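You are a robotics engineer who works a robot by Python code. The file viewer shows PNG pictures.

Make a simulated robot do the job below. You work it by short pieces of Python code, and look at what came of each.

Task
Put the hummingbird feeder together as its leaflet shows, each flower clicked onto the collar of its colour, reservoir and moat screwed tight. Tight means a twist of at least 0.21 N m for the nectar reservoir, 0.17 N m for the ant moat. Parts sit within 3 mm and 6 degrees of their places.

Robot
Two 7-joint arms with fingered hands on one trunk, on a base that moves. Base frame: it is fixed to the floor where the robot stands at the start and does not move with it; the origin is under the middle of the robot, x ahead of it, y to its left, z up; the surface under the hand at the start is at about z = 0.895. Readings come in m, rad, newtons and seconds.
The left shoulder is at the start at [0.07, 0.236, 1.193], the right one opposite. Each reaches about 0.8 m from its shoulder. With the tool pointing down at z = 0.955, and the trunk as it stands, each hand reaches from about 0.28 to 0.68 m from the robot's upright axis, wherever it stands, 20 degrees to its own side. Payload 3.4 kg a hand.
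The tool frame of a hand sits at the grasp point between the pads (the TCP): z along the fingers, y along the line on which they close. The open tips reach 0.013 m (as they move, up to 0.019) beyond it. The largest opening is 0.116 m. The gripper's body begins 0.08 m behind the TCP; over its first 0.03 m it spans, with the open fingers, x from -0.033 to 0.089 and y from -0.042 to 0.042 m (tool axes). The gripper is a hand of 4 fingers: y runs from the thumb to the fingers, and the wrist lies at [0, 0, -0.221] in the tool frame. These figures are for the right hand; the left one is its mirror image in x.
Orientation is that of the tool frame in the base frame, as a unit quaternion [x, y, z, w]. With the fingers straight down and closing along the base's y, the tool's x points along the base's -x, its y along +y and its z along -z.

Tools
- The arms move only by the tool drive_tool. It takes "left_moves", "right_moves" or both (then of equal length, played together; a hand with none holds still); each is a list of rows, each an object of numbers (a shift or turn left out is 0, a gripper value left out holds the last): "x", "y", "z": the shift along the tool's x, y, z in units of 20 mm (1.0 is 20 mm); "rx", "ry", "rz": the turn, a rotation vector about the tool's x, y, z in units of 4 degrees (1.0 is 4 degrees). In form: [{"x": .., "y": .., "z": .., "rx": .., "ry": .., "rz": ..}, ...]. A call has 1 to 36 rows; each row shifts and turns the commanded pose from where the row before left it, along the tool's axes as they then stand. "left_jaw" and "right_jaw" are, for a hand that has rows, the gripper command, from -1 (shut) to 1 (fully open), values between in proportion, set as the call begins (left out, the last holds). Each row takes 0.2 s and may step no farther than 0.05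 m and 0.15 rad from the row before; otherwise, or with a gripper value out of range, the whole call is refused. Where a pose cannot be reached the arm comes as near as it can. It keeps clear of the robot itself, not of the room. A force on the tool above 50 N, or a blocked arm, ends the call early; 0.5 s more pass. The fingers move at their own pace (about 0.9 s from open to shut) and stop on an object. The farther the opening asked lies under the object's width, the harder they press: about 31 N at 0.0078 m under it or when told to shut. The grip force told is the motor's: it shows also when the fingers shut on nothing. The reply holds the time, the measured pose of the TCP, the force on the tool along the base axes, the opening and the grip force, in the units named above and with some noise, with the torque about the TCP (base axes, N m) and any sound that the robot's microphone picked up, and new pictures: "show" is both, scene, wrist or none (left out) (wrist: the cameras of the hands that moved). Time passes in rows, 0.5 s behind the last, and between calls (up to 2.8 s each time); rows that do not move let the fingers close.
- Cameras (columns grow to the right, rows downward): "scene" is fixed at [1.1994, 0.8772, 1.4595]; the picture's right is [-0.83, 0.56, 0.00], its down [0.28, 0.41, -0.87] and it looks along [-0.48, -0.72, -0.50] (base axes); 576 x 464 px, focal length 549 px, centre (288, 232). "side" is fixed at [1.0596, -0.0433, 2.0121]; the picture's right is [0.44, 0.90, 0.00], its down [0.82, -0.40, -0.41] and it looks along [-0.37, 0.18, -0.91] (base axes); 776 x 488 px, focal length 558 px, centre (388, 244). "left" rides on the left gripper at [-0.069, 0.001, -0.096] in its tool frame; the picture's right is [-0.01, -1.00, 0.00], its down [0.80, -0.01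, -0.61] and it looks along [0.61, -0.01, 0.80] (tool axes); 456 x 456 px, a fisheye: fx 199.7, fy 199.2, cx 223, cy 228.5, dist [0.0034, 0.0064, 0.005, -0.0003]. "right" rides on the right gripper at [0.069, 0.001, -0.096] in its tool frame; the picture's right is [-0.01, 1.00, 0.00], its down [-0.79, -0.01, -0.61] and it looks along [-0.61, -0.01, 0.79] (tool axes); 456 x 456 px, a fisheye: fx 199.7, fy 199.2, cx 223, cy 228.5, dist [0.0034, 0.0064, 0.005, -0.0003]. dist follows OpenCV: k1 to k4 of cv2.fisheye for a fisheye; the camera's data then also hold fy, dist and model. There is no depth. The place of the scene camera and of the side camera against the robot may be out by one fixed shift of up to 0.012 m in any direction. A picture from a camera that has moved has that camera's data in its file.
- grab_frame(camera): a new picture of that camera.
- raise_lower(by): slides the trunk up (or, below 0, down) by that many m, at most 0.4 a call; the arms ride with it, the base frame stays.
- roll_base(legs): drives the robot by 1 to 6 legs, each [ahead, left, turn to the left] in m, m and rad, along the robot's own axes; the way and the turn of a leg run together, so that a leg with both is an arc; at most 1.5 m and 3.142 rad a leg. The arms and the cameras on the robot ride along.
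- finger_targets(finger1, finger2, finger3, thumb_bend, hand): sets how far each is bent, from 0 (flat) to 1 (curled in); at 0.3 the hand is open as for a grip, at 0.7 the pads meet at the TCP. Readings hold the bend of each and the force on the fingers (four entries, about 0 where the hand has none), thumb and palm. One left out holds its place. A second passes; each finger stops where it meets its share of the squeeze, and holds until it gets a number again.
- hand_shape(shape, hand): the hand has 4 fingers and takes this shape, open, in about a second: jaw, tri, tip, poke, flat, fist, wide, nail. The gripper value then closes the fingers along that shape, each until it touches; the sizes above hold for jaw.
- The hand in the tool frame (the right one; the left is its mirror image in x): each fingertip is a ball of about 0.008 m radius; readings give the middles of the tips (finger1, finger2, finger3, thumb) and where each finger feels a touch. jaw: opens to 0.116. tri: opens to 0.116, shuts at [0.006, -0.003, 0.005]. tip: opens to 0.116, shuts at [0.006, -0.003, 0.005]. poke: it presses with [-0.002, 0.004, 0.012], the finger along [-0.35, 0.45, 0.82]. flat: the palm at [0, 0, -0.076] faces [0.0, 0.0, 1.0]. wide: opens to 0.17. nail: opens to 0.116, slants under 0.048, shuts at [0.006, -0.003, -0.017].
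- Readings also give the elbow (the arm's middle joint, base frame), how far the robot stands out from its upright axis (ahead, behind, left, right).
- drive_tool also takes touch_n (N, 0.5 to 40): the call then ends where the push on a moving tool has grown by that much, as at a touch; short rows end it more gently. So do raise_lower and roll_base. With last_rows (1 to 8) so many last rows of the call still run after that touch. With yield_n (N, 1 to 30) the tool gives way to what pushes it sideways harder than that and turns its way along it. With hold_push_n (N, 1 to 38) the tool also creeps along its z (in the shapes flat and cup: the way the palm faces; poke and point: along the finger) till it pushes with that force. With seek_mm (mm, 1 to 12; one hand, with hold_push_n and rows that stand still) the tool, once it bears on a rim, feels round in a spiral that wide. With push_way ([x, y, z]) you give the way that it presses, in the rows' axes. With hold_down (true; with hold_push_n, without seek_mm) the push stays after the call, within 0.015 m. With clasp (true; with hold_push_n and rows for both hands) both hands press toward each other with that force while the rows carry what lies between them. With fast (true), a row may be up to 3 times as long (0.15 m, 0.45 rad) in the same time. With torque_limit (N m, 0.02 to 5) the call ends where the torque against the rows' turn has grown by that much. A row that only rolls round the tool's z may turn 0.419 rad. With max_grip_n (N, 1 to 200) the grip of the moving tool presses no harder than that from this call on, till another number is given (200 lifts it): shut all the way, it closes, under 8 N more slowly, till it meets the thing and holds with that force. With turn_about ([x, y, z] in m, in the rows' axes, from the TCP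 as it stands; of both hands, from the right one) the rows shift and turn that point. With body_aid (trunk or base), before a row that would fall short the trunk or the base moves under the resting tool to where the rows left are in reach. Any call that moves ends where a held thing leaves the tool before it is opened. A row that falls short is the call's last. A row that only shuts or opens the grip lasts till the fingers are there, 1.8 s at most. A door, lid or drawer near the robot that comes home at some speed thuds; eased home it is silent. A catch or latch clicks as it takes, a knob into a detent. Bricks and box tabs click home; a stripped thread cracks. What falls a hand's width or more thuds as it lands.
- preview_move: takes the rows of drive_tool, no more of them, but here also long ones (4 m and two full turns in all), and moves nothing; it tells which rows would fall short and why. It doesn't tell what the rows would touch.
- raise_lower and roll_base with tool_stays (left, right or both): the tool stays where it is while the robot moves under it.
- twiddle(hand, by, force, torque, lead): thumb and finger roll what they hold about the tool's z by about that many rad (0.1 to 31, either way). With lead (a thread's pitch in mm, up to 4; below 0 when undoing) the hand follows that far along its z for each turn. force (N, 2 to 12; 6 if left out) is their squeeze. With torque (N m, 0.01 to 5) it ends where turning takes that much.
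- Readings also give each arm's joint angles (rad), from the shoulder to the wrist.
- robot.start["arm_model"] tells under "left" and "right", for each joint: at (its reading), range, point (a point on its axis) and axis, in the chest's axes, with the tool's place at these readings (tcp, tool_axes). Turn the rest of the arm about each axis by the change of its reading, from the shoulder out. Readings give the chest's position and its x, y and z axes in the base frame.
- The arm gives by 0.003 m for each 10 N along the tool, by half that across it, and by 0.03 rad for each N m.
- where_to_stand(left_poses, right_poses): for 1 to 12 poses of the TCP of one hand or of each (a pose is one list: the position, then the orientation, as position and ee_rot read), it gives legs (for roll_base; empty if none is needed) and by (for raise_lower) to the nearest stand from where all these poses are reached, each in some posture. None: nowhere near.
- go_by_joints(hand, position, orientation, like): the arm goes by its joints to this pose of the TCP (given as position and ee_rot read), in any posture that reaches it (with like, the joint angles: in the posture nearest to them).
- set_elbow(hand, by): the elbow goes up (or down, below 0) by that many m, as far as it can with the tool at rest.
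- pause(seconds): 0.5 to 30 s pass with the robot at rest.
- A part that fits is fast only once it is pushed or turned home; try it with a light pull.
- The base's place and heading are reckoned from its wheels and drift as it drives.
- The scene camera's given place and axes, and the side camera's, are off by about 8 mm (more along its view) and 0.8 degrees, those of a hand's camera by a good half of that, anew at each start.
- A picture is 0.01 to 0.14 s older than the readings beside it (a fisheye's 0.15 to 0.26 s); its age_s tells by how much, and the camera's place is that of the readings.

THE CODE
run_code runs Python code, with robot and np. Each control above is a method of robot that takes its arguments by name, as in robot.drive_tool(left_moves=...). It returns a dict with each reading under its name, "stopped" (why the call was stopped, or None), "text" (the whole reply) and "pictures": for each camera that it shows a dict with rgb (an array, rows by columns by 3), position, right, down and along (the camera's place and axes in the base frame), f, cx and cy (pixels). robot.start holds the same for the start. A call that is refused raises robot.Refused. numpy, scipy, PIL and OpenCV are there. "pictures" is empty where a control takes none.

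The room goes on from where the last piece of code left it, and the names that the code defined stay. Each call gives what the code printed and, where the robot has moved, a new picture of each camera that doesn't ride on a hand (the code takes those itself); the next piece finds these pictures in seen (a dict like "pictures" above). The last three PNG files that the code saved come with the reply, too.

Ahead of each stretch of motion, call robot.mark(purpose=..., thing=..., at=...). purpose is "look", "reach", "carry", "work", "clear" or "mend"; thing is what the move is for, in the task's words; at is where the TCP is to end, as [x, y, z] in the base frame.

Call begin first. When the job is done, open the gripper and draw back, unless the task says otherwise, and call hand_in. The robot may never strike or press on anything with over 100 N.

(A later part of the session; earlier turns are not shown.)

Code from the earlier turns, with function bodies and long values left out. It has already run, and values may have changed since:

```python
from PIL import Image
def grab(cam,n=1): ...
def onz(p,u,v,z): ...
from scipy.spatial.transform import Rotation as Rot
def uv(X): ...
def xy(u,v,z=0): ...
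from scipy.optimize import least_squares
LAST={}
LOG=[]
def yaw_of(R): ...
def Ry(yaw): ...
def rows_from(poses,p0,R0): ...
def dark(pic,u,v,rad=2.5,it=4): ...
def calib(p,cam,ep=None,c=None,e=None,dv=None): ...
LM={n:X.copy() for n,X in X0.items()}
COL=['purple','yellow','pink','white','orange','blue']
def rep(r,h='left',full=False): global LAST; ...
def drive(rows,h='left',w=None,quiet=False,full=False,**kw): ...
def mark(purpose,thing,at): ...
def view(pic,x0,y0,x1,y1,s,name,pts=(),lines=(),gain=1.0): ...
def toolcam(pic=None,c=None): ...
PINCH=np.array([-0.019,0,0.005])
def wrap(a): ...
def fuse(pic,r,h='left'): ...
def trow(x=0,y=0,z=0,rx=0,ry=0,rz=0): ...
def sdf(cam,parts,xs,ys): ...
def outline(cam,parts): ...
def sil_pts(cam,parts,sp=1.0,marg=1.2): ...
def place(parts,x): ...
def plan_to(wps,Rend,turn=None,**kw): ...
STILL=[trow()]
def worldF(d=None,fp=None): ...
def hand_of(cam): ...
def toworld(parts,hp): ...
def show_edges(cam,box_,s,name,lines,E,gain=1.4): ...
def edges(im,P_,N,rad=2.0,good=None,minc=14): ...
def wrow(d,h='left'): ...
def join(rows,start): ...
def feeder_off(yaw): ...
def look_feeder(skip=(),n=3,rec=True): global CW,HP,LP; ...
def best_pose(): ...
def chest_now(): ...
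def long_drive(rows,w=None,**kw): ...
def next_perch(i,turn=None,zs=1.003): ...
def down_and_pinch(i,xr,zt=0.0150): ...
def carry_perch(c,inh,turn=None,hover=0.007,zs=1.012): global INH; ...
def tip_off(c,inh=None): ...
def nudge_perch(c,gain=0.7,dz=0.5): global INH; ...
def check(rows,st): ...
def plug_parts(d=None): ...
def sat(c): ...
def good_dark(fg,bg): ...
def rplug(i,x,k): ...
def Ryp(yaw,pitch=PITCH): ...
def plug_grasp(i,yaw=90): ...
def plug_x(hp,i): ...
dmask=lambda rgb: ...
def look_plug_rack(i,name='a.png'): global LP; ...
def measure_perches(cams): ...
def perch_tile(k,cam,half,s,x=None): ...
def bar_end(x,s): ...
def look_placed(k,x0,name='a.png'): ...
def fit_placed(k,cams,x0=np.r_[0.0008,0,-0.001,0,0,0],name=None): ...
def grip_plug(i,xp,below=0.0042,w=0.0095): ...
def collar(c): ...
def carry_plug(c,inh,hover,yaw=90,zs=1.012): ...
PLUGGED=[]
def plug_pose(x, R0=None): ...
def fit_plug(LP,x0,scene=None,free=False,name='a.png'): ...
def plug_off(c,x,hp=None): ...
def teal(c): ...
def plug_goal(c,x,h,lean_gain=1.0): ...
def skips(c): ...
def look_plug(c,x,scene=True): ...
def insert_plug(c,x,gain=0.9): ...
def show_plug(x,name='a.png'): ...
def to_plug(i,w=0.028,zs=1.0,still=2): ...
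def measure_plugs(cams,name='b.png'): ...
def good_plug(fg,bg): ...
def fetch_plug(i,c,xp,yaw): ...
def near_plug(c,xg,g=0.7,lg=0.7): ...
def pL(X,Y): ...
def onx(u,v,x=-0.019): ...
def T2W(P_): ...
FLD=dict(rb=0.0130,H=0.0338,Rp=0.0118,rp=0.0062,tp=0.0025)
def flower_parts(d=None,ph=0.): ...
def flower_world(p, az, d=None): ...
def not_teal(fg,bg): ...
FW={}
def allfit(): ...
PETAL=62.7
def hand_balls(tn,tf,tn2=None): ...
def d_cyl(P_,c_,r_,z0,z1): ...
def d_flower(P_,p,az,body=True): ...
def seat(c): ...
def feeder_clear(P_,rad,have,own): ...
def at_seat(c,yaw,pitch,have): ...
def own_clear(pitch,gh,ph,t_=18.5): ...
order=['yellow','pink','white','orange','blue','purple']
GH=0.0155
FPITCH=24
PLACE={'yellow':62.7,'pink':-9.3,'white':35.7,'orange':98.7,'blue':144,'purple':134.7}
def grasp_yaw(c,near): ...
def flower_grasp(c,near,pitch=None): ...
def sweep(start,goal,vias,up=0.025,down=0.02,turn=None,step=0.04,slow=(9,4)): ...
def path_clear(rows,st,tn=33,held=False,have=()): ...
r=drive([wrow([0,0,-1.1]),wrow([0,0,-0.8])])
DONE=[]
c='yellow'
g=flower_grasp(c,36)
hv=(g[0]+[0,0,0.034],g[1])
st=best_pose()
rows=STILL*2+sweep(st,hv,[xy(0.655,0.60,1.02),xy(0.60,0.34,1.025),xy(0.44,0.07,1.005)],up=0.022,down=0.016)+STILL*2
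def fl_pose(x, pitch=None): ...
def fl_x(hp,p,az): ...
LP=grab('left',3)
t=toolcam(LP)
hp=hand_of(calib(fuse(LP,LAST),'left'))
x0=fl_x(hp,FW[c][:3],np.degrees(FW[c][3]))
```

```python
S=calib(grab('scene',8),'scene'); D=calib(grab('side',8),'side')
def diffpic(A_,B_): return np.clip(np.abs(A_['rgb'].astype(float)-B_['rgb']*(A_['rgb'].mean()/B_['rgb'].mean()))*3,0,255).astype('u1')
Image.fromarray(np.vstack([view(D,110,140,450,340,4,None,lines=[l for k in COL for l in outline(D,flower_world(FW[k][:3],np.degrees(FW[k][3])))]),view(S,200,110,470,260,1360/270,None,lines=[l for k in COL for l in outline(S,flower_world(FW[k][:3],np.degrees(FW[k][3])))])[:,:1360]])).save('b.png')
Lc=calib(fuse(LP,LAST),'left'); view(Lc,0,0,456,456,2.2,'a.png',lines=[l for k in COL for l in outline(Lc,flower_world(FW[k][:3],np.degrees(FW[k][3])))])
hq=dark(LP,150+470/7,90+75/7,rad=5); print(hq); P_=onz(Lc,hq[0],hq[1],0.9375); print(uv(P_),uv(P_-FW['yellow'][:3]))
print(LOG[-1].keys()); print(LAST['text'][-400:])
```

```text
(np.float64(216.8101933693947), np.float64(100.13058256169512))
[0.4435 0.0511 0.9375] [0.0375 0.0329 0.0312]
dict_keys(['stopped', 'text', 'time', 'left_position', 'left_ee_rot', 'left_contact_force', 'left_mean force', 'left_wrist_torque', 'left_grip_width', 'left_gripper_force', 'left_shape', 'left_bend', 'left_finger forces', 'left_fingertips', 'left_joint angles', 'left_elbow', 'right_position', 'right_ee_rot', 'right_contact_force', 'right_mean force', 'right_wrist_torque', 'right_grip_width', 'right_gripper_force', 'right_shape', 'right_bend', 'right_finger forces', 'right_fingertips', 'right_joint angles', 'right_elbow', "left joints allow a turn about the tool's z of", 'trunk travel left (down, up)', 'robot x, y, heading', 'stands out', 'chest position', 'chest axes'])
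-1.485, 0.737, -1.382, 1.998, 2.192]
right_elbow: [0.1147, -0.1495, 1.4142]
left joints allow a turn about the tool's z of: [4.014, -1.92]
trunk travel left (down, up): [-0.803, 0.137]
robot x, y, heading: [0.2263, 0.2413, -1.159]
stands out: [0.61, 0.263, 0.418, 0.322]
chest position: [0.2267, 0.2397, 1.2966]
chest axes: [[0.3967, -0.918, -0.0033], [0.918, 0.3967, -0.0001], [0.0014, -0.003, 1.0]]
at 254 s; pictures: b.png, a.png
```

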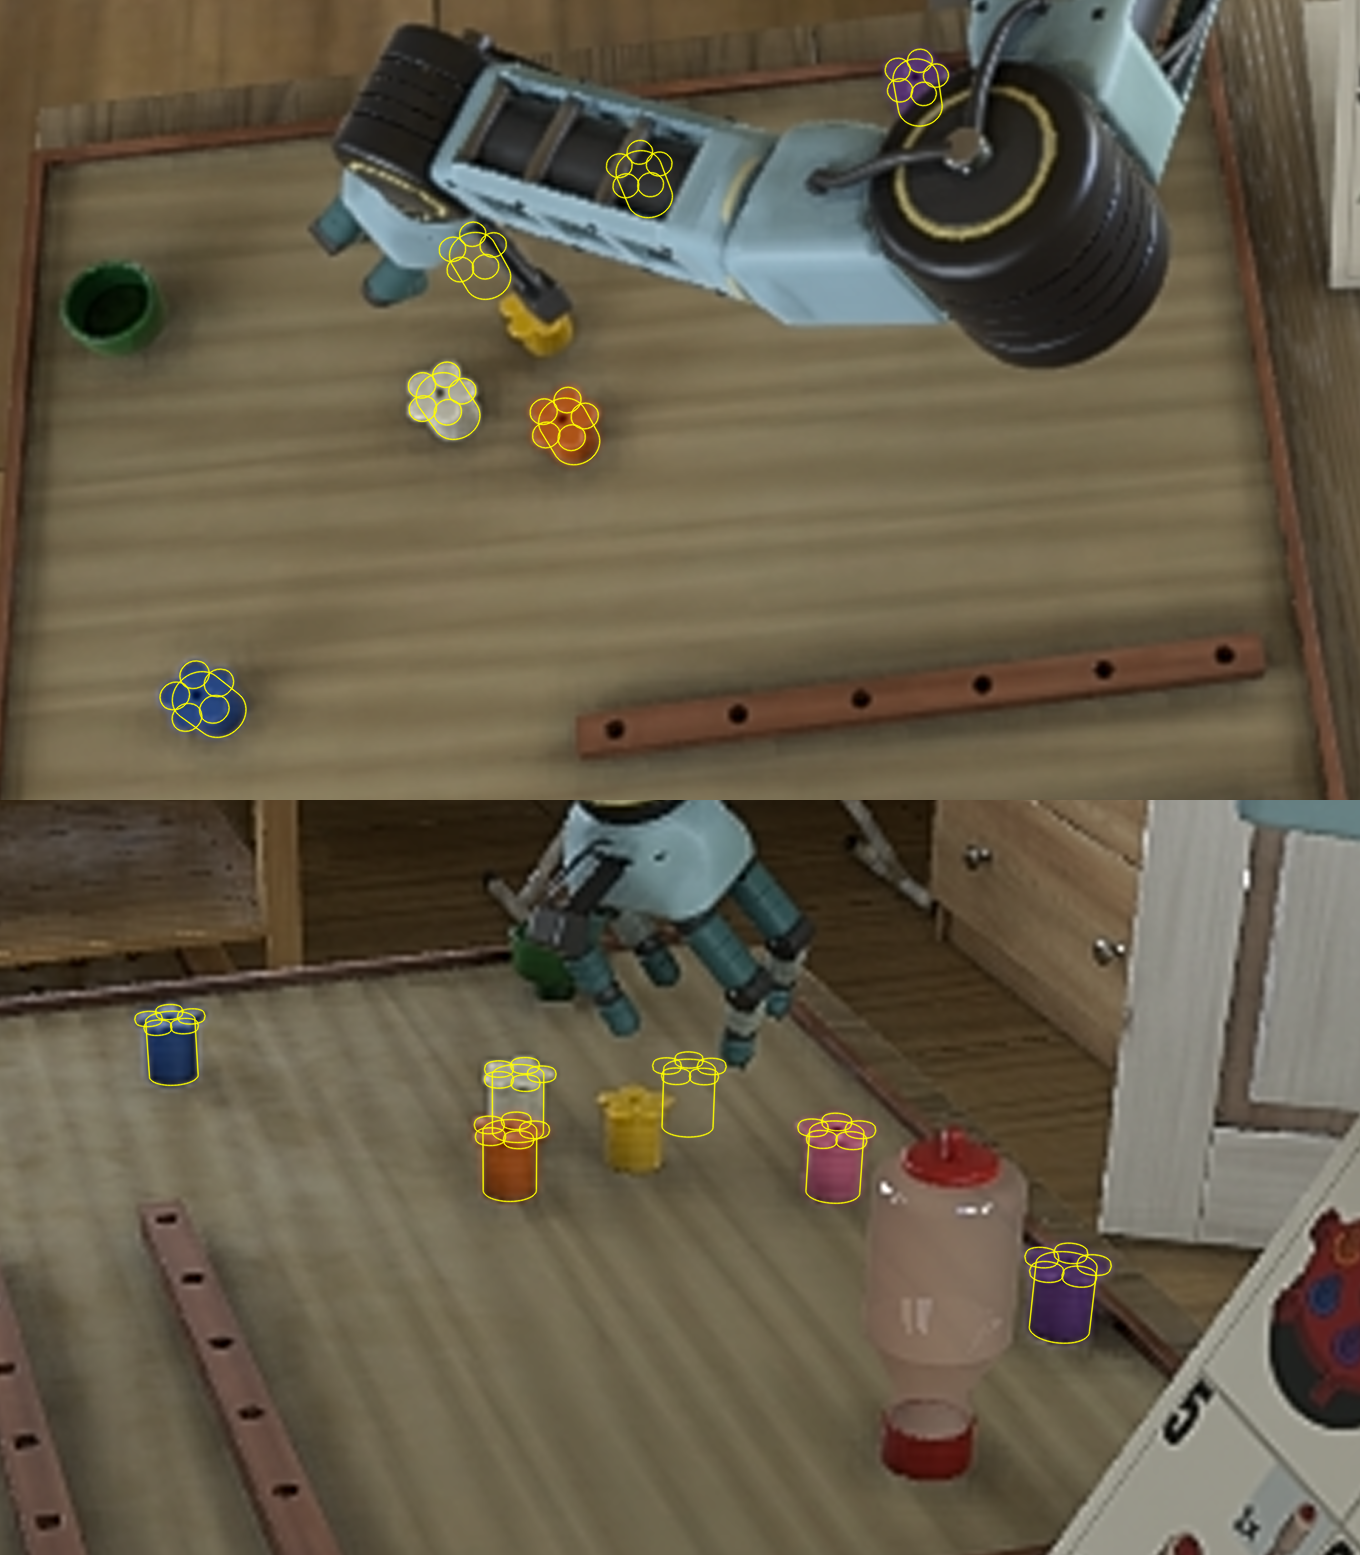

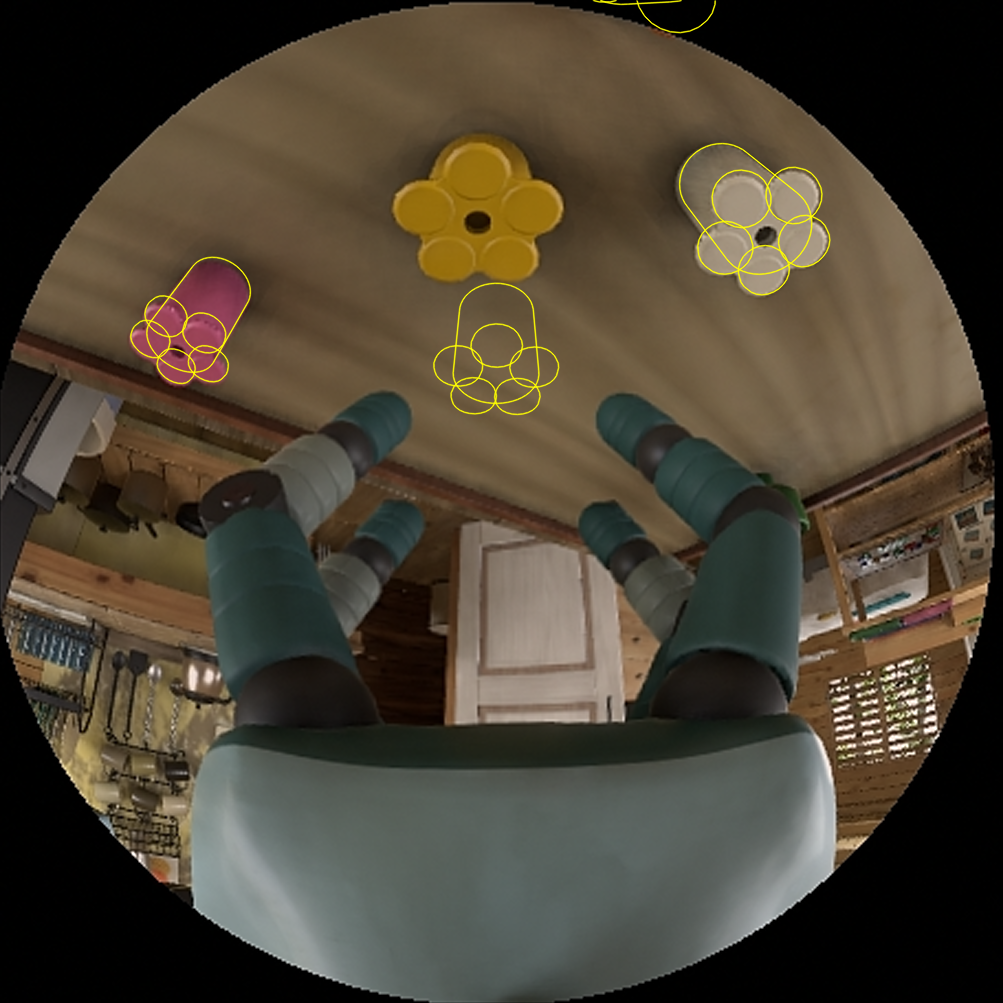

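```python
def finger_parts(r=None):
    r=r or LAST; T_=np.array(r['left_fingertips']); out=[]
    for tp_ in T_:
        s=np.sign(tp_[1]); t_=abs(tp_[1])*1000; k=(t_-12.5)/10; x_=np.sign(tp_[0])*19
        a=np.array([x_,s*t_,tp_[2]*1000]); b=np.array([x_,s*(t_+9.5-1.3*k),-10.2]); c_=np.array([x_,s*(t_+26.5-3.5*k),-33.5-k]); d=np.array([x_,s*27,-80])
        sp=lambda q,r_:(q+r_*SPH)/1000
        out+=[np.vstack([sp(a,8.2),sp(b,8.6)]),np.vstack([sp(b,8.6),sp(c_,10.5)]),np.vstack([sp(c_,10.5),sp(d,11)])]
    return out
g_=np.arange(120)+.5; SPH=np.c_[np.sqrt(1-(1-g_/60)**2)*np.cos(2.39996*g_),np.sqrt(1-(1-g_/60)**2)*np.sin(2.39996*g_),1-g_/60]
def edge_fit2(jobs,x0,prior=None,rads=(4,2.5,2,2),xs=None):
    """jobs: (cam, parts_of_x, good, parts that hide)"""
    x=np.array(x0,float)
    for rad in rads:
        E=[]
        for cam,pf,good,hide in jobs:
            P_,N=sil_pts(cam,pf(x)); e,ok=edges(cam['rgb'],P_,N,rad,good)
            if hide: ok&=sdf(cam,hide,P_[:,0],P_[:,1])>rad+1
            E.append(e[ok])
        def res(x): return np.concatenate([sdf(j[0],j[1](x),e[:,0],e[:,1])/(0.15*rad) for j,e in zip(jobs,E)]+[prior(x) if prior else []])
        s=least_squares(res,x,loss='cauchy',x_scale=xs,max_nfev=15); x=s.x
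    return x,E,float(np.median(np.abs(s.fun))*0.3),np.sqrt(np.diag(np.linalg.pinv(s.jac.T@s.jac)))
def good_fl(fg,bg): return ~teal(bg)&~teal(fg)
FW['yellow'][:2]=P_[:2]
x0=fl_x(hp,FW[c][:3],np.degrees(FW[c][3])); keys=list(FLD)
# joint fit of the three flowers in this picture, for their sizes
cs3=['yellow','white','pink']; xi=np.r_[np.concatenate([FW[k][[0,1,3]] for k in cs3]),[FLD[k] for k in keys],0.9388]
def pf3(i): return lambda x:flower_world(np.r_[x[3*i:3*i+2],x[14]-x[10]],np.degrees(x[3*i+2]),dict(zip(keys,x[9:14])))
x,E,med,sd=edge_fit2([(Lc,pf3(i),good_fl,None) for i in range(3)],xi,prior=lambda x:np.r_[(x[9:14]-xi[9:14])/0.001,(x[14]-.9388)/.0001],xs=np.r_[[1e-3,1e-3,.05]*3,[1e-3]*6])
print(med,dict(zip(keys,(x[9:14]*1000).round(2))),x[14],(sd[9:]*1000).round(2))
for i,k in enumerate(cs3): print(k,uv(np.r_[x[3*i:3*i+2],0]),uv(np.r_[x[3*i:3*i+2]-FW[k][:2],0])*1000,np.degrees(x[3*i+2]),np.degrees(FW[k][3]))
show_edges(Lc,(50,50,390,190),4.5,'a.png',[l for i in range(3) for l in outline(Lc,pf3(i)(x))],np.vstack(E))
XJ=x
FW['yellow'][[0,1,3]]=x[:3]
for near in(36,-36,108):
    g=flower_grasp(c,near)
    for w in(.044,.05):
        B_=hand_balls(w*500+8,w*500+8)
        print(near,w,[round(min((d_flower(g[0]+[0,0,dz]+g[1].apply(B_[:,:3]),FW[k][:3],np.degrees(FW[k][3]))-B_[:,3]).min() for dz in(0,.005,.01,.015,.02))*1000,1) for k in('yellow','white','orange','pink')])
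```

```text
0.1478635827725725 {'rb': np.float64(13.05), 'H': np.float64(31.62), 'Rp': np.float64(11.76), 'rp': np.float64(6.94), 'tp': np.float64(1.33)} 0.9388007673566133 [0.03 0.11 0.05 0.03 0.13 0.1 ]
yellow [0.4436 0.0512 0.    ] [0.1169 0.1585 0.    ] -35.869343072208345 -36.16023462434558
white [0.4878 0.0006 0.    ] [-0.9775  0.2743  0.    ] 19.722378304551988 19.875129796210356
pink [0.3641 0.1103 0.    ] [-1.7254  0.3644  0.    ] 32.580999344880716 31.506802417339486
36 0.044 [np.float64(4.3), np.float64(2.1), np.float64(26.9), np.float64(30.2)]
36 0.05 [np.float64(7.2), np.float64(0.1), np.float64(27.5), np.float64(28.2)]
-36 0.044 [np.float64(4.3), np.float64(35.7), np.float64(11.5), np.float64(44.0)]
-36 0.05 [np.float64(7.2), np.float64(36.9), np.float64(11.5), np.float64(45.5)]
108 0.044 [np.float64(4.3), np.float64(1.8), np.float64(6.4), np.float64(41.2)]
108 0.05 [np.float64(7.2), np.float64(2.0), np.float64(4.5), np.float64(41.3)]
at 254 s; pictures: a.png
```

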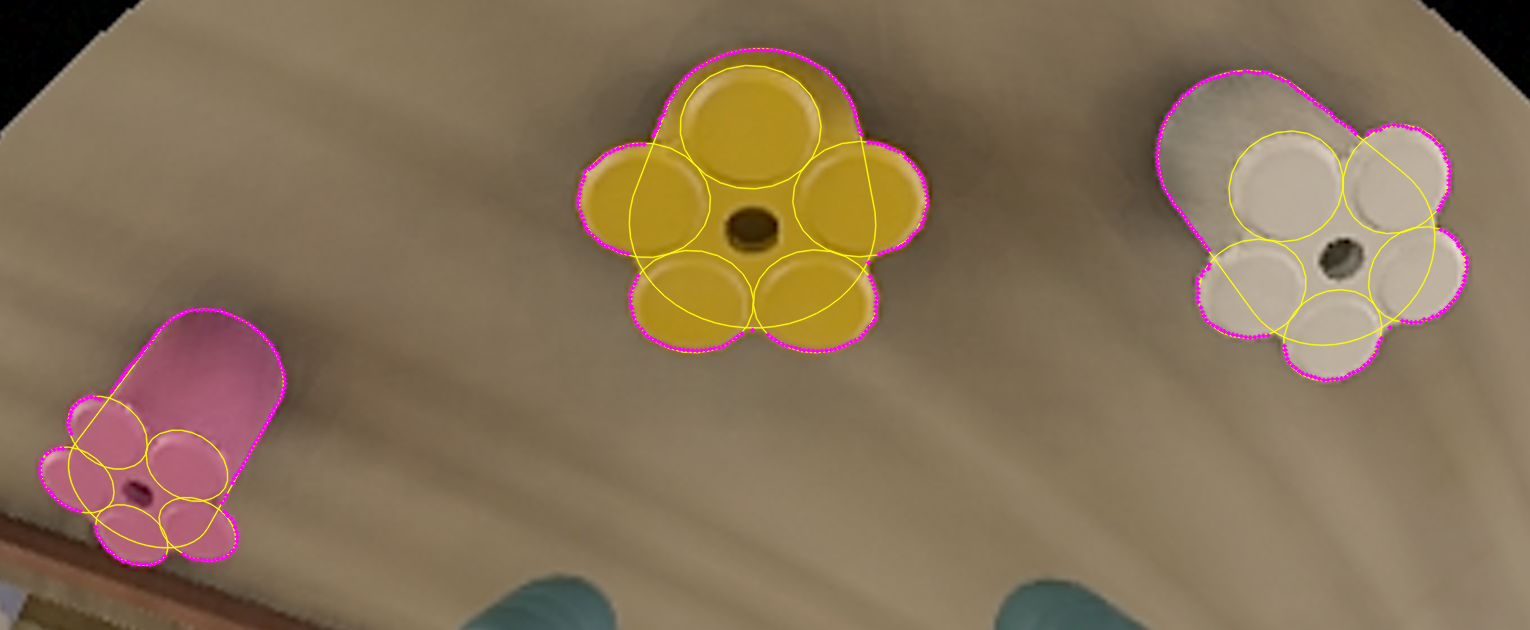

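```python
FLD.update(dict(zip(keys,XJ[9:14]))); FLD['tp']=0.0015
for k in COL: FW[k][2]=0.9388-FLD['H']
GH=0.015
def look_tray(c,x0=None,name='a.png',rads=(5,3,2,2)):
    global LP
    LP=grab('left',3); t=toolcam(LP); hp=hand_of(calib(fuse(LP,LAST),'left')); xe=fl_x(hp,FW[c][:3],np.degrees(FW[c][3])); x0=xe if x0 is None else x0
    up=Rot.from_rotvec(fl_pose(xe)[3:]).apply([0,0,1]); pf=lambda x:place(flower_parts(),fl_pose(x))
    pr=lambda x:np.r_[(x[:3]-xe[:3])@up/0.0005,(x[3:5]-xe[3:5])/0.004]
    x,E,med,sd=edge_fit2([(t,pf,good_fl,finger_parts())],x0,prior=pr,rads=rads,xs=np.r_[[1e-3]*3,[.03]*3])
    print('expected',(xe[:3]*1000).round(1),round(np.degrees(xe[5])%72,1),'seen',(x[:3]*1000).round(2),np.degrees(x[3:5]).round(1),round(np.degrees(x[5])%72,1),'med',round(med,3),len(E[0]))
    if name: show_edges(t,(150,110,300,260),7,name,outline(t,pf(x)),E[0],gain=1.3)
    return x
g=flower_grasp(c,-36); hv=(g[0]+[0,0,0.034],g[1]); st=best_pose()
mid=(st[0]+hv[0])/2+[0,0,0.006]
rows=plan_to([mid,hv[0]],hv[1],start=st)+STILL*2; print(len(rows)); check(rows+[trow(z=30)],st); path_clear(rows,st)
mark('reach','yellow flower',g[0]); long_drive(rows)
xf=look_tray(c)
```

```text
13
clearance (reservoir, tray flowers, feeder): [(223, 28, 518), (229, 23, 522), (230, 19, 528), (227, 18, 534), (225, 17, 529), (221, 17, 524), (216, 16, 521), (212, 17, 518), (210, 16, 513), (209, 15, 508), (209, 15, 506), (209, 15, 506), (209, 15, 506)]
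t=256.7 stop=None uv=[0.427  0.0611 0.9702] yaw=-36.2 tilt=23.7 F=[-0.7, 0.3, 0.4] T=[0.03, 0.01, -0.03] w=0.0496 gf=0.1 ff=[0.0, 0.0, 0.1, 0.0, 0.0, 0.0]
   q [1.475, 0.419, -1.831, 1.58, -1.253, 1.374, -0.304] elbow [0.592 0.284 1.265] chest z 1.2966
    {'left_mean force': [0.07, -0.15, 0.09], 'right_mean force': [-0.02, 0.09, -0.15], "left joints allow a turn about the tool's z of": [2.618, -3.665]}
expected [-41.9   2.   49.4] 35.7 seen [-39.97   1.73  50.72] [-0.2  0.5] 35.4 med 0.088 181
at 257 s; pictures: scene, side, a.png
```

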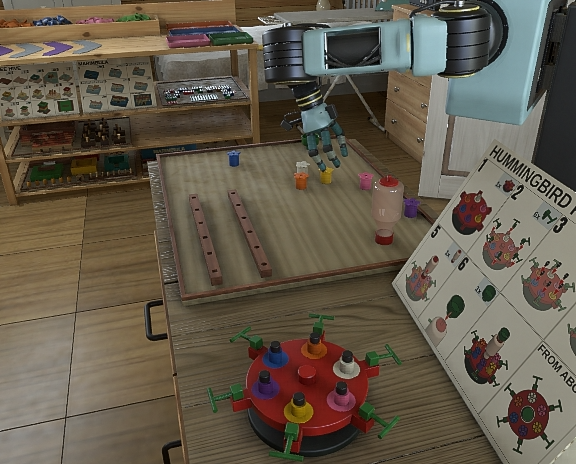

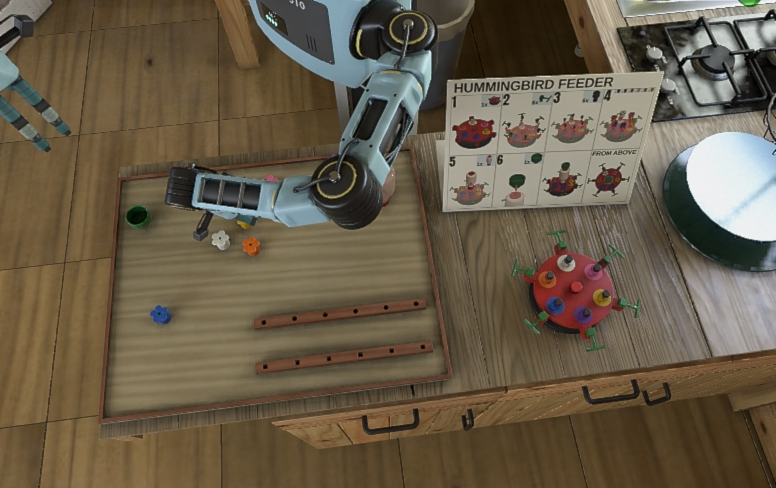

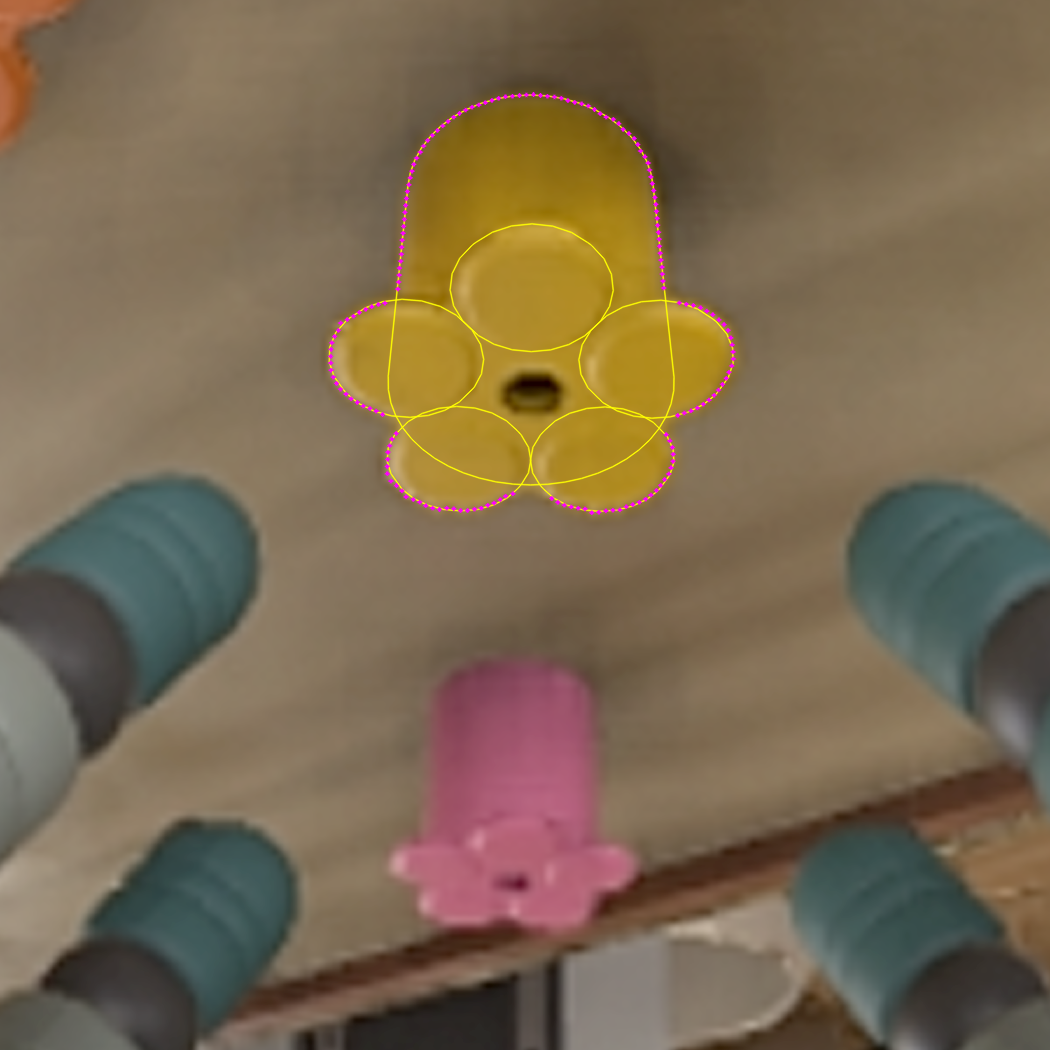

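```python
PN=np.array([-0.0188,0.0003,0.0045])
def grip_flower(c,xf,w=0.0185):
    ax=Rot.from_rotvec(fl_pose(xf)[3:]).apply([0,0,1]); d=(xf[:3]-ax*GH-PN)*1000; v=ax*(d@ax); lat=d-v
    drive([trow(*(v*.12+lat*.7)),trow(*(v*.28+lat*.3)),trow(*(v*.32)),trow(*(v*.2)),trow(*(v*.08))]+STILL*2)
    x0=np.r_[xf[:3]-d/1000,xf[3:]]; x=look_tray(c,x0,name='b.png',rads=(3,2,2))
    e=(x[:3]-ax*GH-PN)*1000; print('off',e.round(2))
    rows=STILL*3
    if np.linalg.norm(e)>1.3: rows=[trow(*(e*.8))]+STILL*2; x[:3]-=e*.8/1000
    r=drive(rows,w=w); print(r['left_fingertips'],r['left_bend'])
    return look_tray(c,x,rads=(3,2,2))
xf=grip_flower(c,xf)
```

```text
t=258.2 stop=None uv=[0.4296 0.0588 0.9326] yaw=-36.3 tilt=23.8 F=[0.1, 0.6, -0.5] T=[0.03, 0.01, -0.03] w=0.0496 gf=0.1 ff=[0.0, 0.1, 0.1, 0.0, 0.1, 0.1]
   q [1.408, 0.387, -1.859, 1.504, -1.293, 1.33, -0.349] elbow [0.589 0.282 1.247] chest z 1.2966
    {'left_mean force': [0.35, -0.13, -0.01], 'right_mean force': [-0.04, -0.23, 0.2], "left joints allow a turn about the tool's z of": [2.618, -3.665]}
expected [-24.6   1.9  17. ] 35.7 seen [-22.98   0.66  18.29] [-0.4  0.6] 36.1 med 0.13 223
off [1.82 0.32 0.03]
t=259.4 stop=None uv=[0.4292 0.0622 0.9336] yaw=-36.2 tilt=23.7 F=[-0.2, 0.0, -0.3] T=[-0.03, -0.01, 0.01] w=0.0214 gf=17.1 ff=[22.9, 0.1, 0.0, 0.1, 22.8, 0.0]
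   q [1.41, 0.391, -1.859, 1.515, -1.295, 1.328, -0.342] elbow [0.586 0.281 1.245] chest z 1.2966
    {'left_mean force': [0.25, 0.21, 0.15], 'left_touch': [[-0.0197, 0.013, 0.0046], None, None, [-0.02, -0.0118, 0.0024]], 'right_mean force': [-0.07, -0.12, -0.16], "left joints allow a turn about the tool's z of": [2.618, -3.665]}
[[-0.0188, 0.018, 0.004], [0.019, 0.0046, -0.0006], [0.0189, -0.0051, -0.0002], [-0.0196, -0.0161, 0.003]] [0.63, 0.73, 0.73, 0.62]
expected [-26.6   0.7  16.9] 35.8 seen [-24.53  -0.05  16.8 ] [0.8 1.1] 34.6 med 0.102 128
at 259 s; pictures: scene, side, b.png, a.png
```

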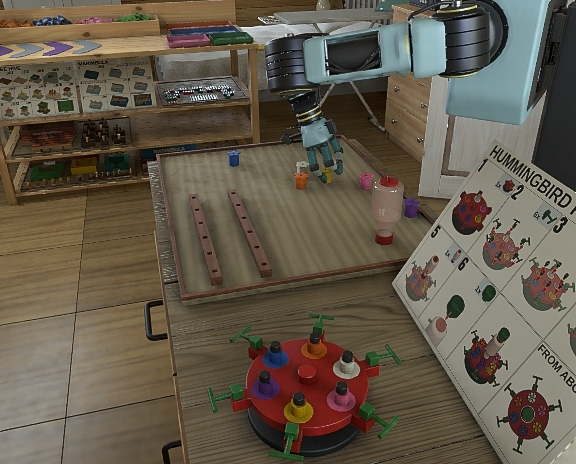

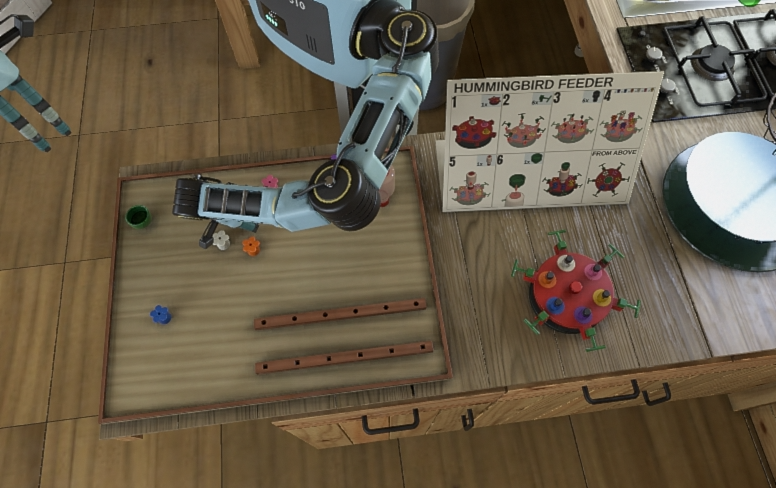

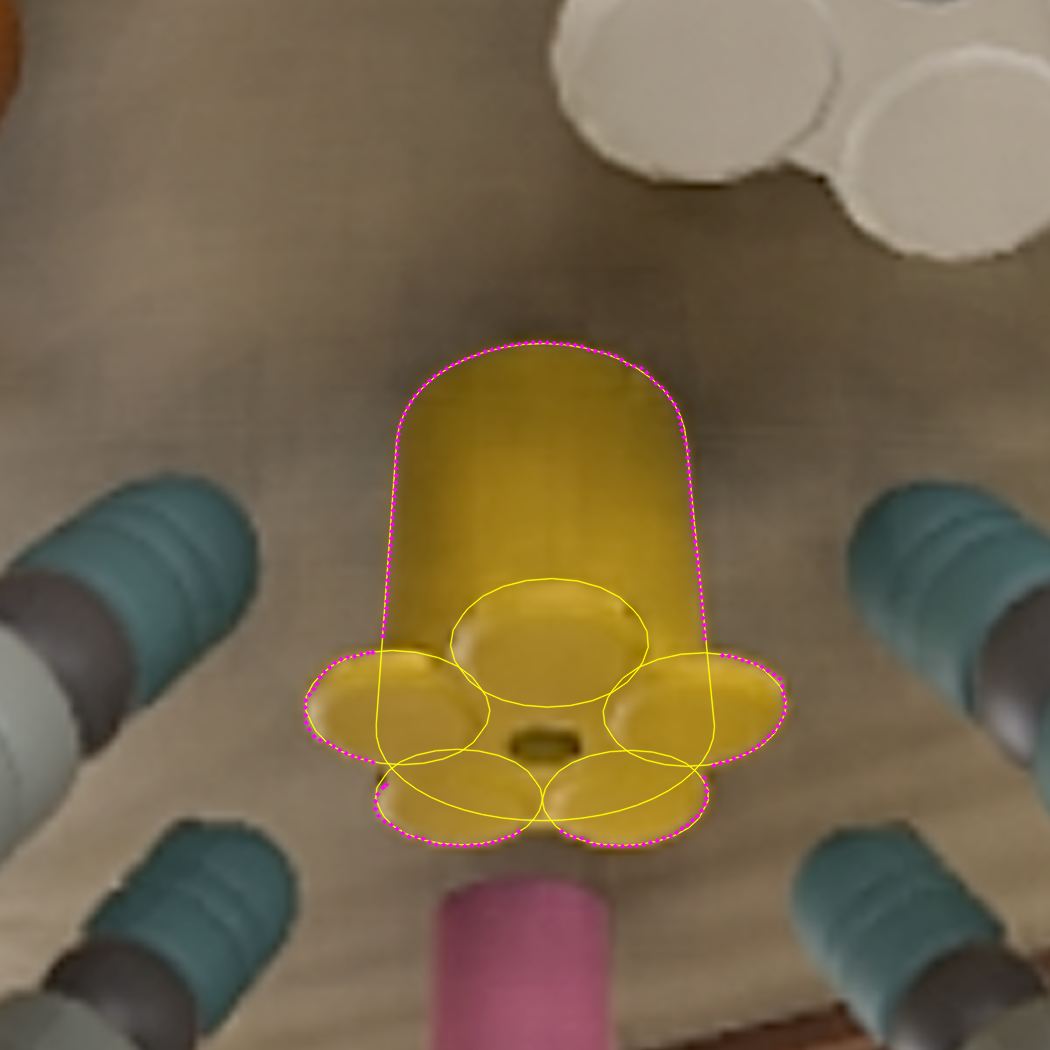

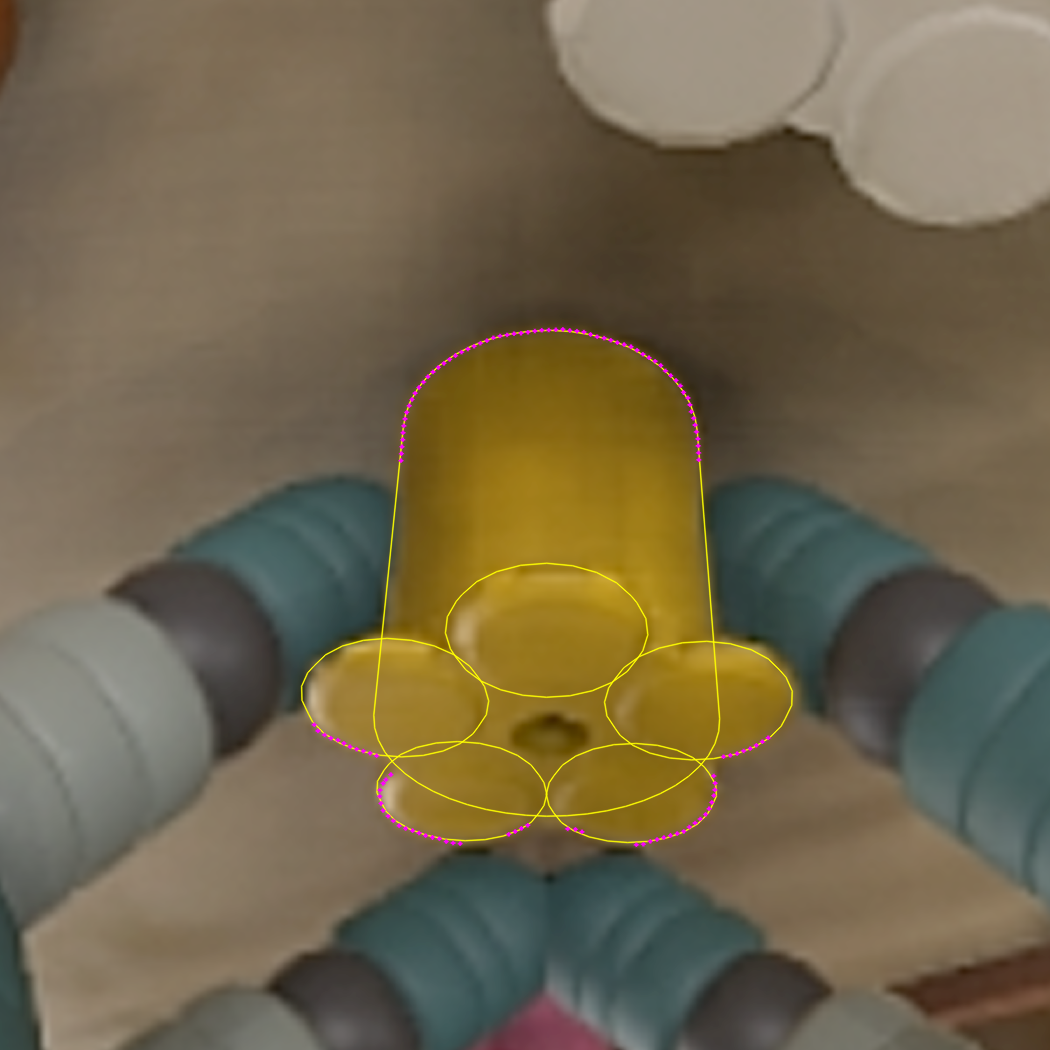

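```python
def flower_target(c,xf,h,yaw=None):
    """hand pose with the flower plumb, its rim h over the seat and its petals as on the leaflet"""
    R0=Ry(PLACE[c] if yaw is None else yaw); ph=np.degrees(xf[5]); 
    best=None
    for k in range(5):
        R=Ry(PETAL+180+72*k)*Rot.from_rotvec(fl_pose(xf)[3:]).inv()
        d=abs(wrap(yaw_of(R)-yaw_of(R0)))
        if best is None or d<best[0]: best=(d,R)
    R=best[1]; return seat(c)+[0,0,h]-R.apply(xf[:3]),R
def carry_flower(c,xf,vias,h=0.033,up=0.04,go=True):
    g=flower_target(c,xf,h); g=(g[0]-feeder_off(yaw_of(g[1])),g[1]); st=best_pose()
    near=g[0]+0.25*(vias[-1]-g[0]); near[2]=g[0][2]+0.02
    rows=sweep(st,g,list(vias)+[near],up=up,down=0.013)+STILL*2; print(len(rows),'rows, yaw',yaw_of(g[1]))
    check(rows+[dict(trow(*(g[1].inv().apply([0,0,-35]))))],st); path_clear(rows,st,tn=18,held=c,have=DONE+[c])
    if go: mark('carry',c+' flower',g[0]); long_drive(rows)
carry_flower(c,xf,[xy(0.49,0.13,1.005),xy(0.61,0.35,1.03)])
def look_seat(c,rec=True): return look_feeder(skip=['sock','hole']+['disc_'+k for k in DONE],rec=rec)
look_seat(c)
view(CW,0,0,456,456,2.2,'a.png',lines=[l for k in COL for l in outline(CW,worldF()['disc_'+k])]+outline(CW,toworld(place(flower_parts(),fl_pose(xf)),HP)))
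```

```text
29 rows, yaw 61.64888647351874
Traceback (most recent call last):
  File "code120", line 17, in <module>
    carry_flower(c,xf,[xy(0.49,0.13,1.005),xy(0.61,0.35,1.03)])
    ~~~~~~~~~~~~^^^^^^^^^^^^^^^^^^^^^^^^^^^^^^^^^^^^^^^^^^^^^^^
  File "code120", line 15, in carry_flower
    check(rows+[dict(trow(*(g[1].inv().apply([0,0,-35]))))],st); path_clear(rows,st,tn=18,held=c,have=DONE+[c])
    ~~~~~^^^^^^^^^^^^^^^^^^^^^^^^^^^^^^^^^^^^^^^^^^^^^^^^^^^^^^
  File "code62", line 6, in check
    assert 'every row is in reach' in t,t
           ^^^^^^^^^^^^^^^^^^^^^^^^^^^^
AssertionError: left hand would fall short: row 15 (row 15: joint 3 at its end (1 is at the shoulder); short by 0.016 m and 0.0 rad; the last pose is in reach with the trunk moved by -0.05 m; with body_aid the robot looks for a place from which the rows are in reach)
left fingertips at the last pose, as now bent (base frame): [[0.922, 0.483, 0.961], [0.906, 0.452, 0.98], [0.913, 0.444, 0.98], [0.945, 0.458, 0.961]]
at 259 s; pictures: scene, side
```

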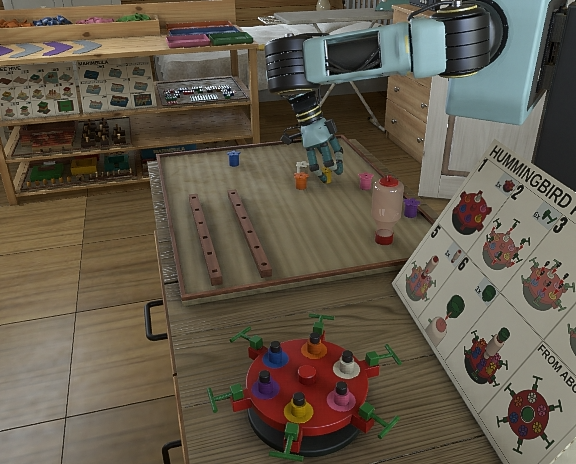

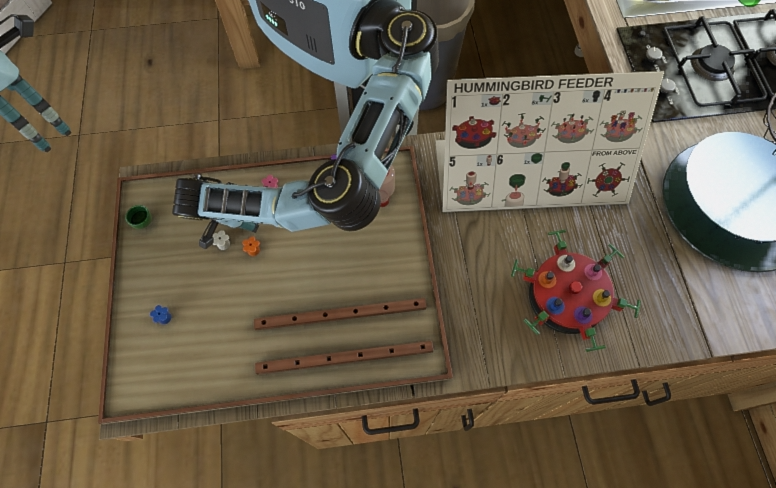

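```python
PLACE['yellow']=206.7; print(at_seat('yellow',206.7,24,[]))
def carry_flower(c,xf,vias,h=0.033,up=0.04,go=True,turn=None):
    g=flower_target(c,xf,h); g=(g[0]-feeder_off(yaw_of(g[1])),g[1]); st=best_pose()
    near=g[0]+0.25*(vias[-1]-g[0]); near[2]=g[0][2]+0.02
    rows=sweep(st,g,list(vias)+[near],up=up,down=0.013,turn=turn)+STILL*2; print(len(rows),'rows, yaw',yaw_of(g[1]))
    check(rows+[dict(trow(*(g[1].inv().apply([0,0,-35]))))],st); path_clear(rows,st,tn=18,held=c,have=DONE+[c])
    if go: mark('carry',c+' flower',g[0]); long_drive(rows)
    return rows,st
rows,st=carry_flower(c,xf,[xy(0.49,0.13,1.005),xy(0.64,0.35,1.03)],turn=243,go=False)
sh=chest_now()[0]+chest_now()[1]@[0.07,0.236,0]
for k in range(4,len(rows),3):
    p,R=join(rows[:k],st); w_=p+R.apply([0,0,-0.221]); print(k,uv(p).round(3),round(yaw_of(R)),'wrist',uv(w_).round(3),round(np.linalg.norm(w_-sh),3))
```

```text
[(np.float64(6.8), 'perch'), (np.float64(6.8), 'perch')]
40 rows, yaw -154.35111352648124
clearance (reservoir, tray flowers, feeder): [(215, 17, 513), (215, 21, 513), (215, 29, 514), (215, 39, 515), (207, 32, 506), (191, 26, 489), (176, 34, 468), (161, 47, 445), (147, 63, 423), (135, 84, 401), (125, 98, 379), (118, 116, 358), (113, 139, 338), (110, 163, 315), (111, 189, 291), (114, 215, 267), (119, 242, 244), (125, 267, 221), (134, 282, 199), (143, 294, 177), (154, 307, 155), (167, 321, 133), (181, 337, 111), (195, 354, 91), (208, 372, 73), (223, 388, 58), (239, 404, 48), (257, 422, 45), (275, 442, 35), (290, 459, 25), (307, 472, 24), (324, 485, 29), (341, 499, 29), (358, 514, 30), (371, 527, 34), (378, 533, 27), (378, 531, 20), (378, 530, 17), (378, 530, 17), (378, 530, 17)]
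4 [0.429 0.061 0.973] -36 wrist [0.501 0.009 1.176] 0.449
7 [0.468 0.104 0.996] -16 wrist [0.529 0.053 1.203] 0.414
10 [0.516 0.163 1.011] 8 wrist [0.562 0.113 1.222] 0.375
13 [0.565 0.225 1.021] 30 wrist [0.596 0.178 1.235] 0.346
16 [0.609 0.291 1.028] 53 wrist [0.625 0.245 1.244] 0.326
19 [0.644 0.358 1.03 ] 77 wrist [0.645 0.314 1.246] 0.312
22 [0.667 0.431 1.029] 102 wrist [0.653 0.388 1.246] 0.305
25 [0.683 0.508 1.028] 126 wrist [0.654 0.467 1.243] 0.309
28 [0.697 0.587 1.026] 148 wrist [0.653 0.548 1.239] 0.331
31 [0.712 0.664 1.024] 171 wrist [0.653 0.627 1.234] 0.371
34 [0.729 0.74  1.019] 196 wrist [0.656 0.706 1.225] 0.424
37 [0.736 0.77  1.008] -154 wrist [0.657 0.736 1.212] 0.448
at 259 s; pictures: scene, side
```

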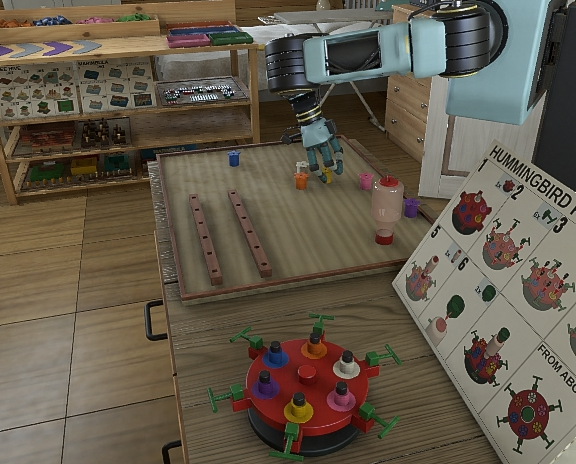

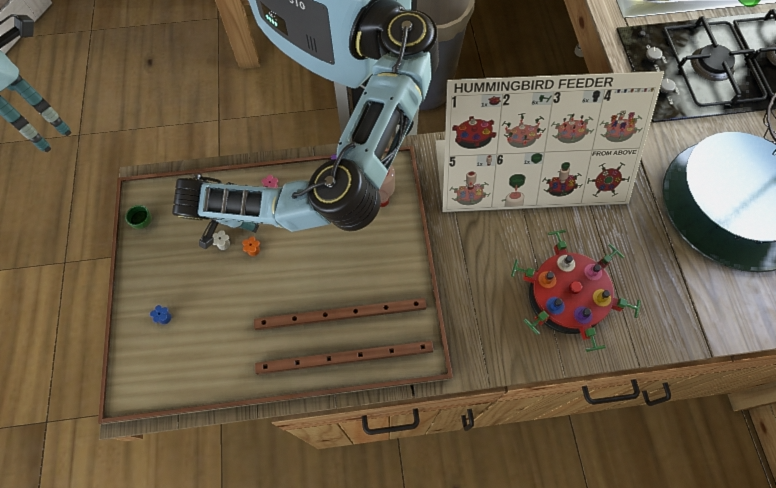

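```python
mark('carry','yellow flower',join(rows,st)[0]); r=drive(rows[:21])
assert r['stopped'] is None and r['left_elbow'][2]>1.262
r=drive(rows[21:])
def look_seat(c,rec=True): return look_feeder(skip=['sock','hole']+['disc_'+k for k in DONE],rec=rec)
look_seat(c)
view(CW,0,0,456,456,2.2,'a.png',lines=[l for k in COL for l in outline(CW,worldF()['disc_'+k])]+outline(CW,toworld(place(flower_parts(),fl_pose(xf)),HP)))
```

```text
t=265.2 stop=None uv=[0.6589 0.4076 1.0336] yaw=93.6 tilt=11.7 F=[-1.2, -0.3, -0.4] T=[0.03, -0.03, -0.02] w=0.0193 gf=3.4 ff=[4.2, 0.0, 0.1, 0.0, 4.0, 0.1]
   q [1.944, 1.881, -2.046, 2.246, -1.843, 1.719, 1.257] elbow [0.514 0.636 1.262] chest z 1.2974
    {'left_touch': [[-0.0189, 0.0126, 0.005], None, None, [-0.0188, -0.0113, 0.0049]], "left joints allow a turn about the tool's z of": [4.189, -1.745]}
Traceback (most recent call last):
  File "code122", line 3, in <module>
    assert r['stopped'] is None and r['left_elbow'][2]>1.262
           ^^^^^^^^^^^^^^^^^^^^^^^^^^^^^^^^^^^^^^^^^^^^^^^^^
AssertionError
at 265 s; pictures: scene, side
```

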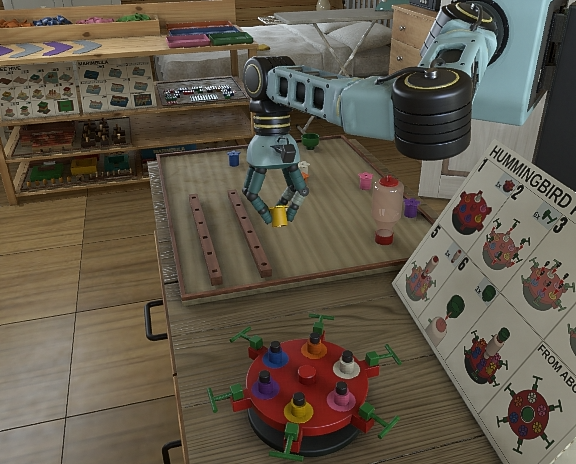

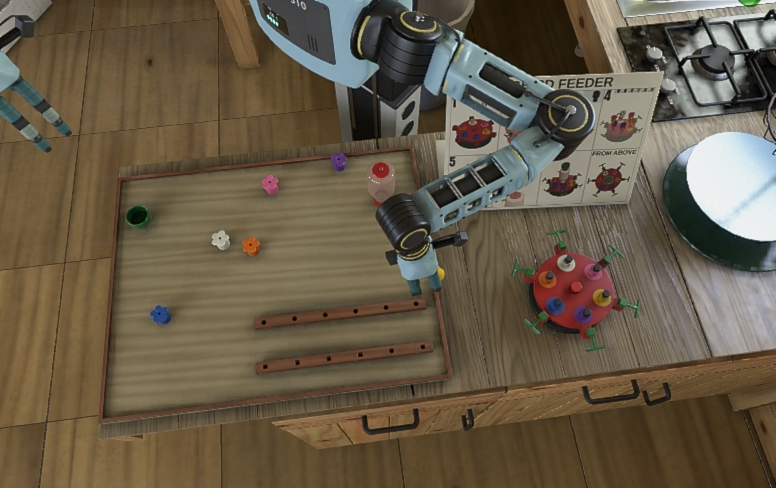

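```python
r=robot.set_elbow(hand='left',by=0.035); rep(r)
assert r['left_elbow'][2]>1.28
r=drive(rows[21:],w=0.0155)
def look_seat(c,rec=True): return look_feeder(skip=['sock','hole']+['disc_'+k for k in DONE],rec=rec)
look_seat(c)
view(CW,0,0,456,456,2.2,'a.png',lines=[l for k in COL for l in outline(CW,worldF()['disc_'+k])]+outline(CW,toworld(place(flower_parts(),fl_pose(xf)),HP)))
```

```text
t=266.5 stop=None uv=[0.659  0.4076 1.0336] yaw=93.4 tilt=11.7 F=[0.1, 0.3, -0.5] T=[0.0, 0.01, 0.02] w=0.0203 gf=7.0 ff=[3.7, 0.0, 0.0, 0.1, 3.8, 0.0]
   q [1.599, 1.847, -1.758, 2.246, -1.784, 1.623, 1.279] elbow [0.514 0.637 1.291] chest z 1.2977
    {'left_touch': [[-0.0197, 0.0125, 0.0051], None, None, [-0.0179, -0.0118, 0.0044]]}
t=270.9 stop=None uv=[0.7361 0.7711 1.0076] yaw=-154.6 tilt=23.0 F=[-0.3, -0.1, 0.2] T=[-0.01, 0.03, 0.0] w=0.0168 gf=4.5 ff=[8.1, 0.0, 0.0, 0.1, 8.2, 0.1]
   q [1.81, 2.491, -1.798, 1.576, -1.911, 1.117, 1.983] elbow [0.355 0.683 1.239] chest z 1.295
    {'left_mean force': [-0.2, 0.1, -0.43], 'left_touch': [[-0.0182, 0.0124, 0.0049], None, None, [-0.0194, -0.0119, 0.0054]], 'right_mean force': [-0.25, -0.2, 0.02], "left joints allow a turn about the tool's z of": [5.061, -1.222]}
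seen-read mm [-1.2221 -3.2714 -0.5297] deg [ 0.23 -0.21  0.14] | vs picture pose [-1.2702 -3.244   0.5288]
at 271 s; pictures: scene, side, a.png
```

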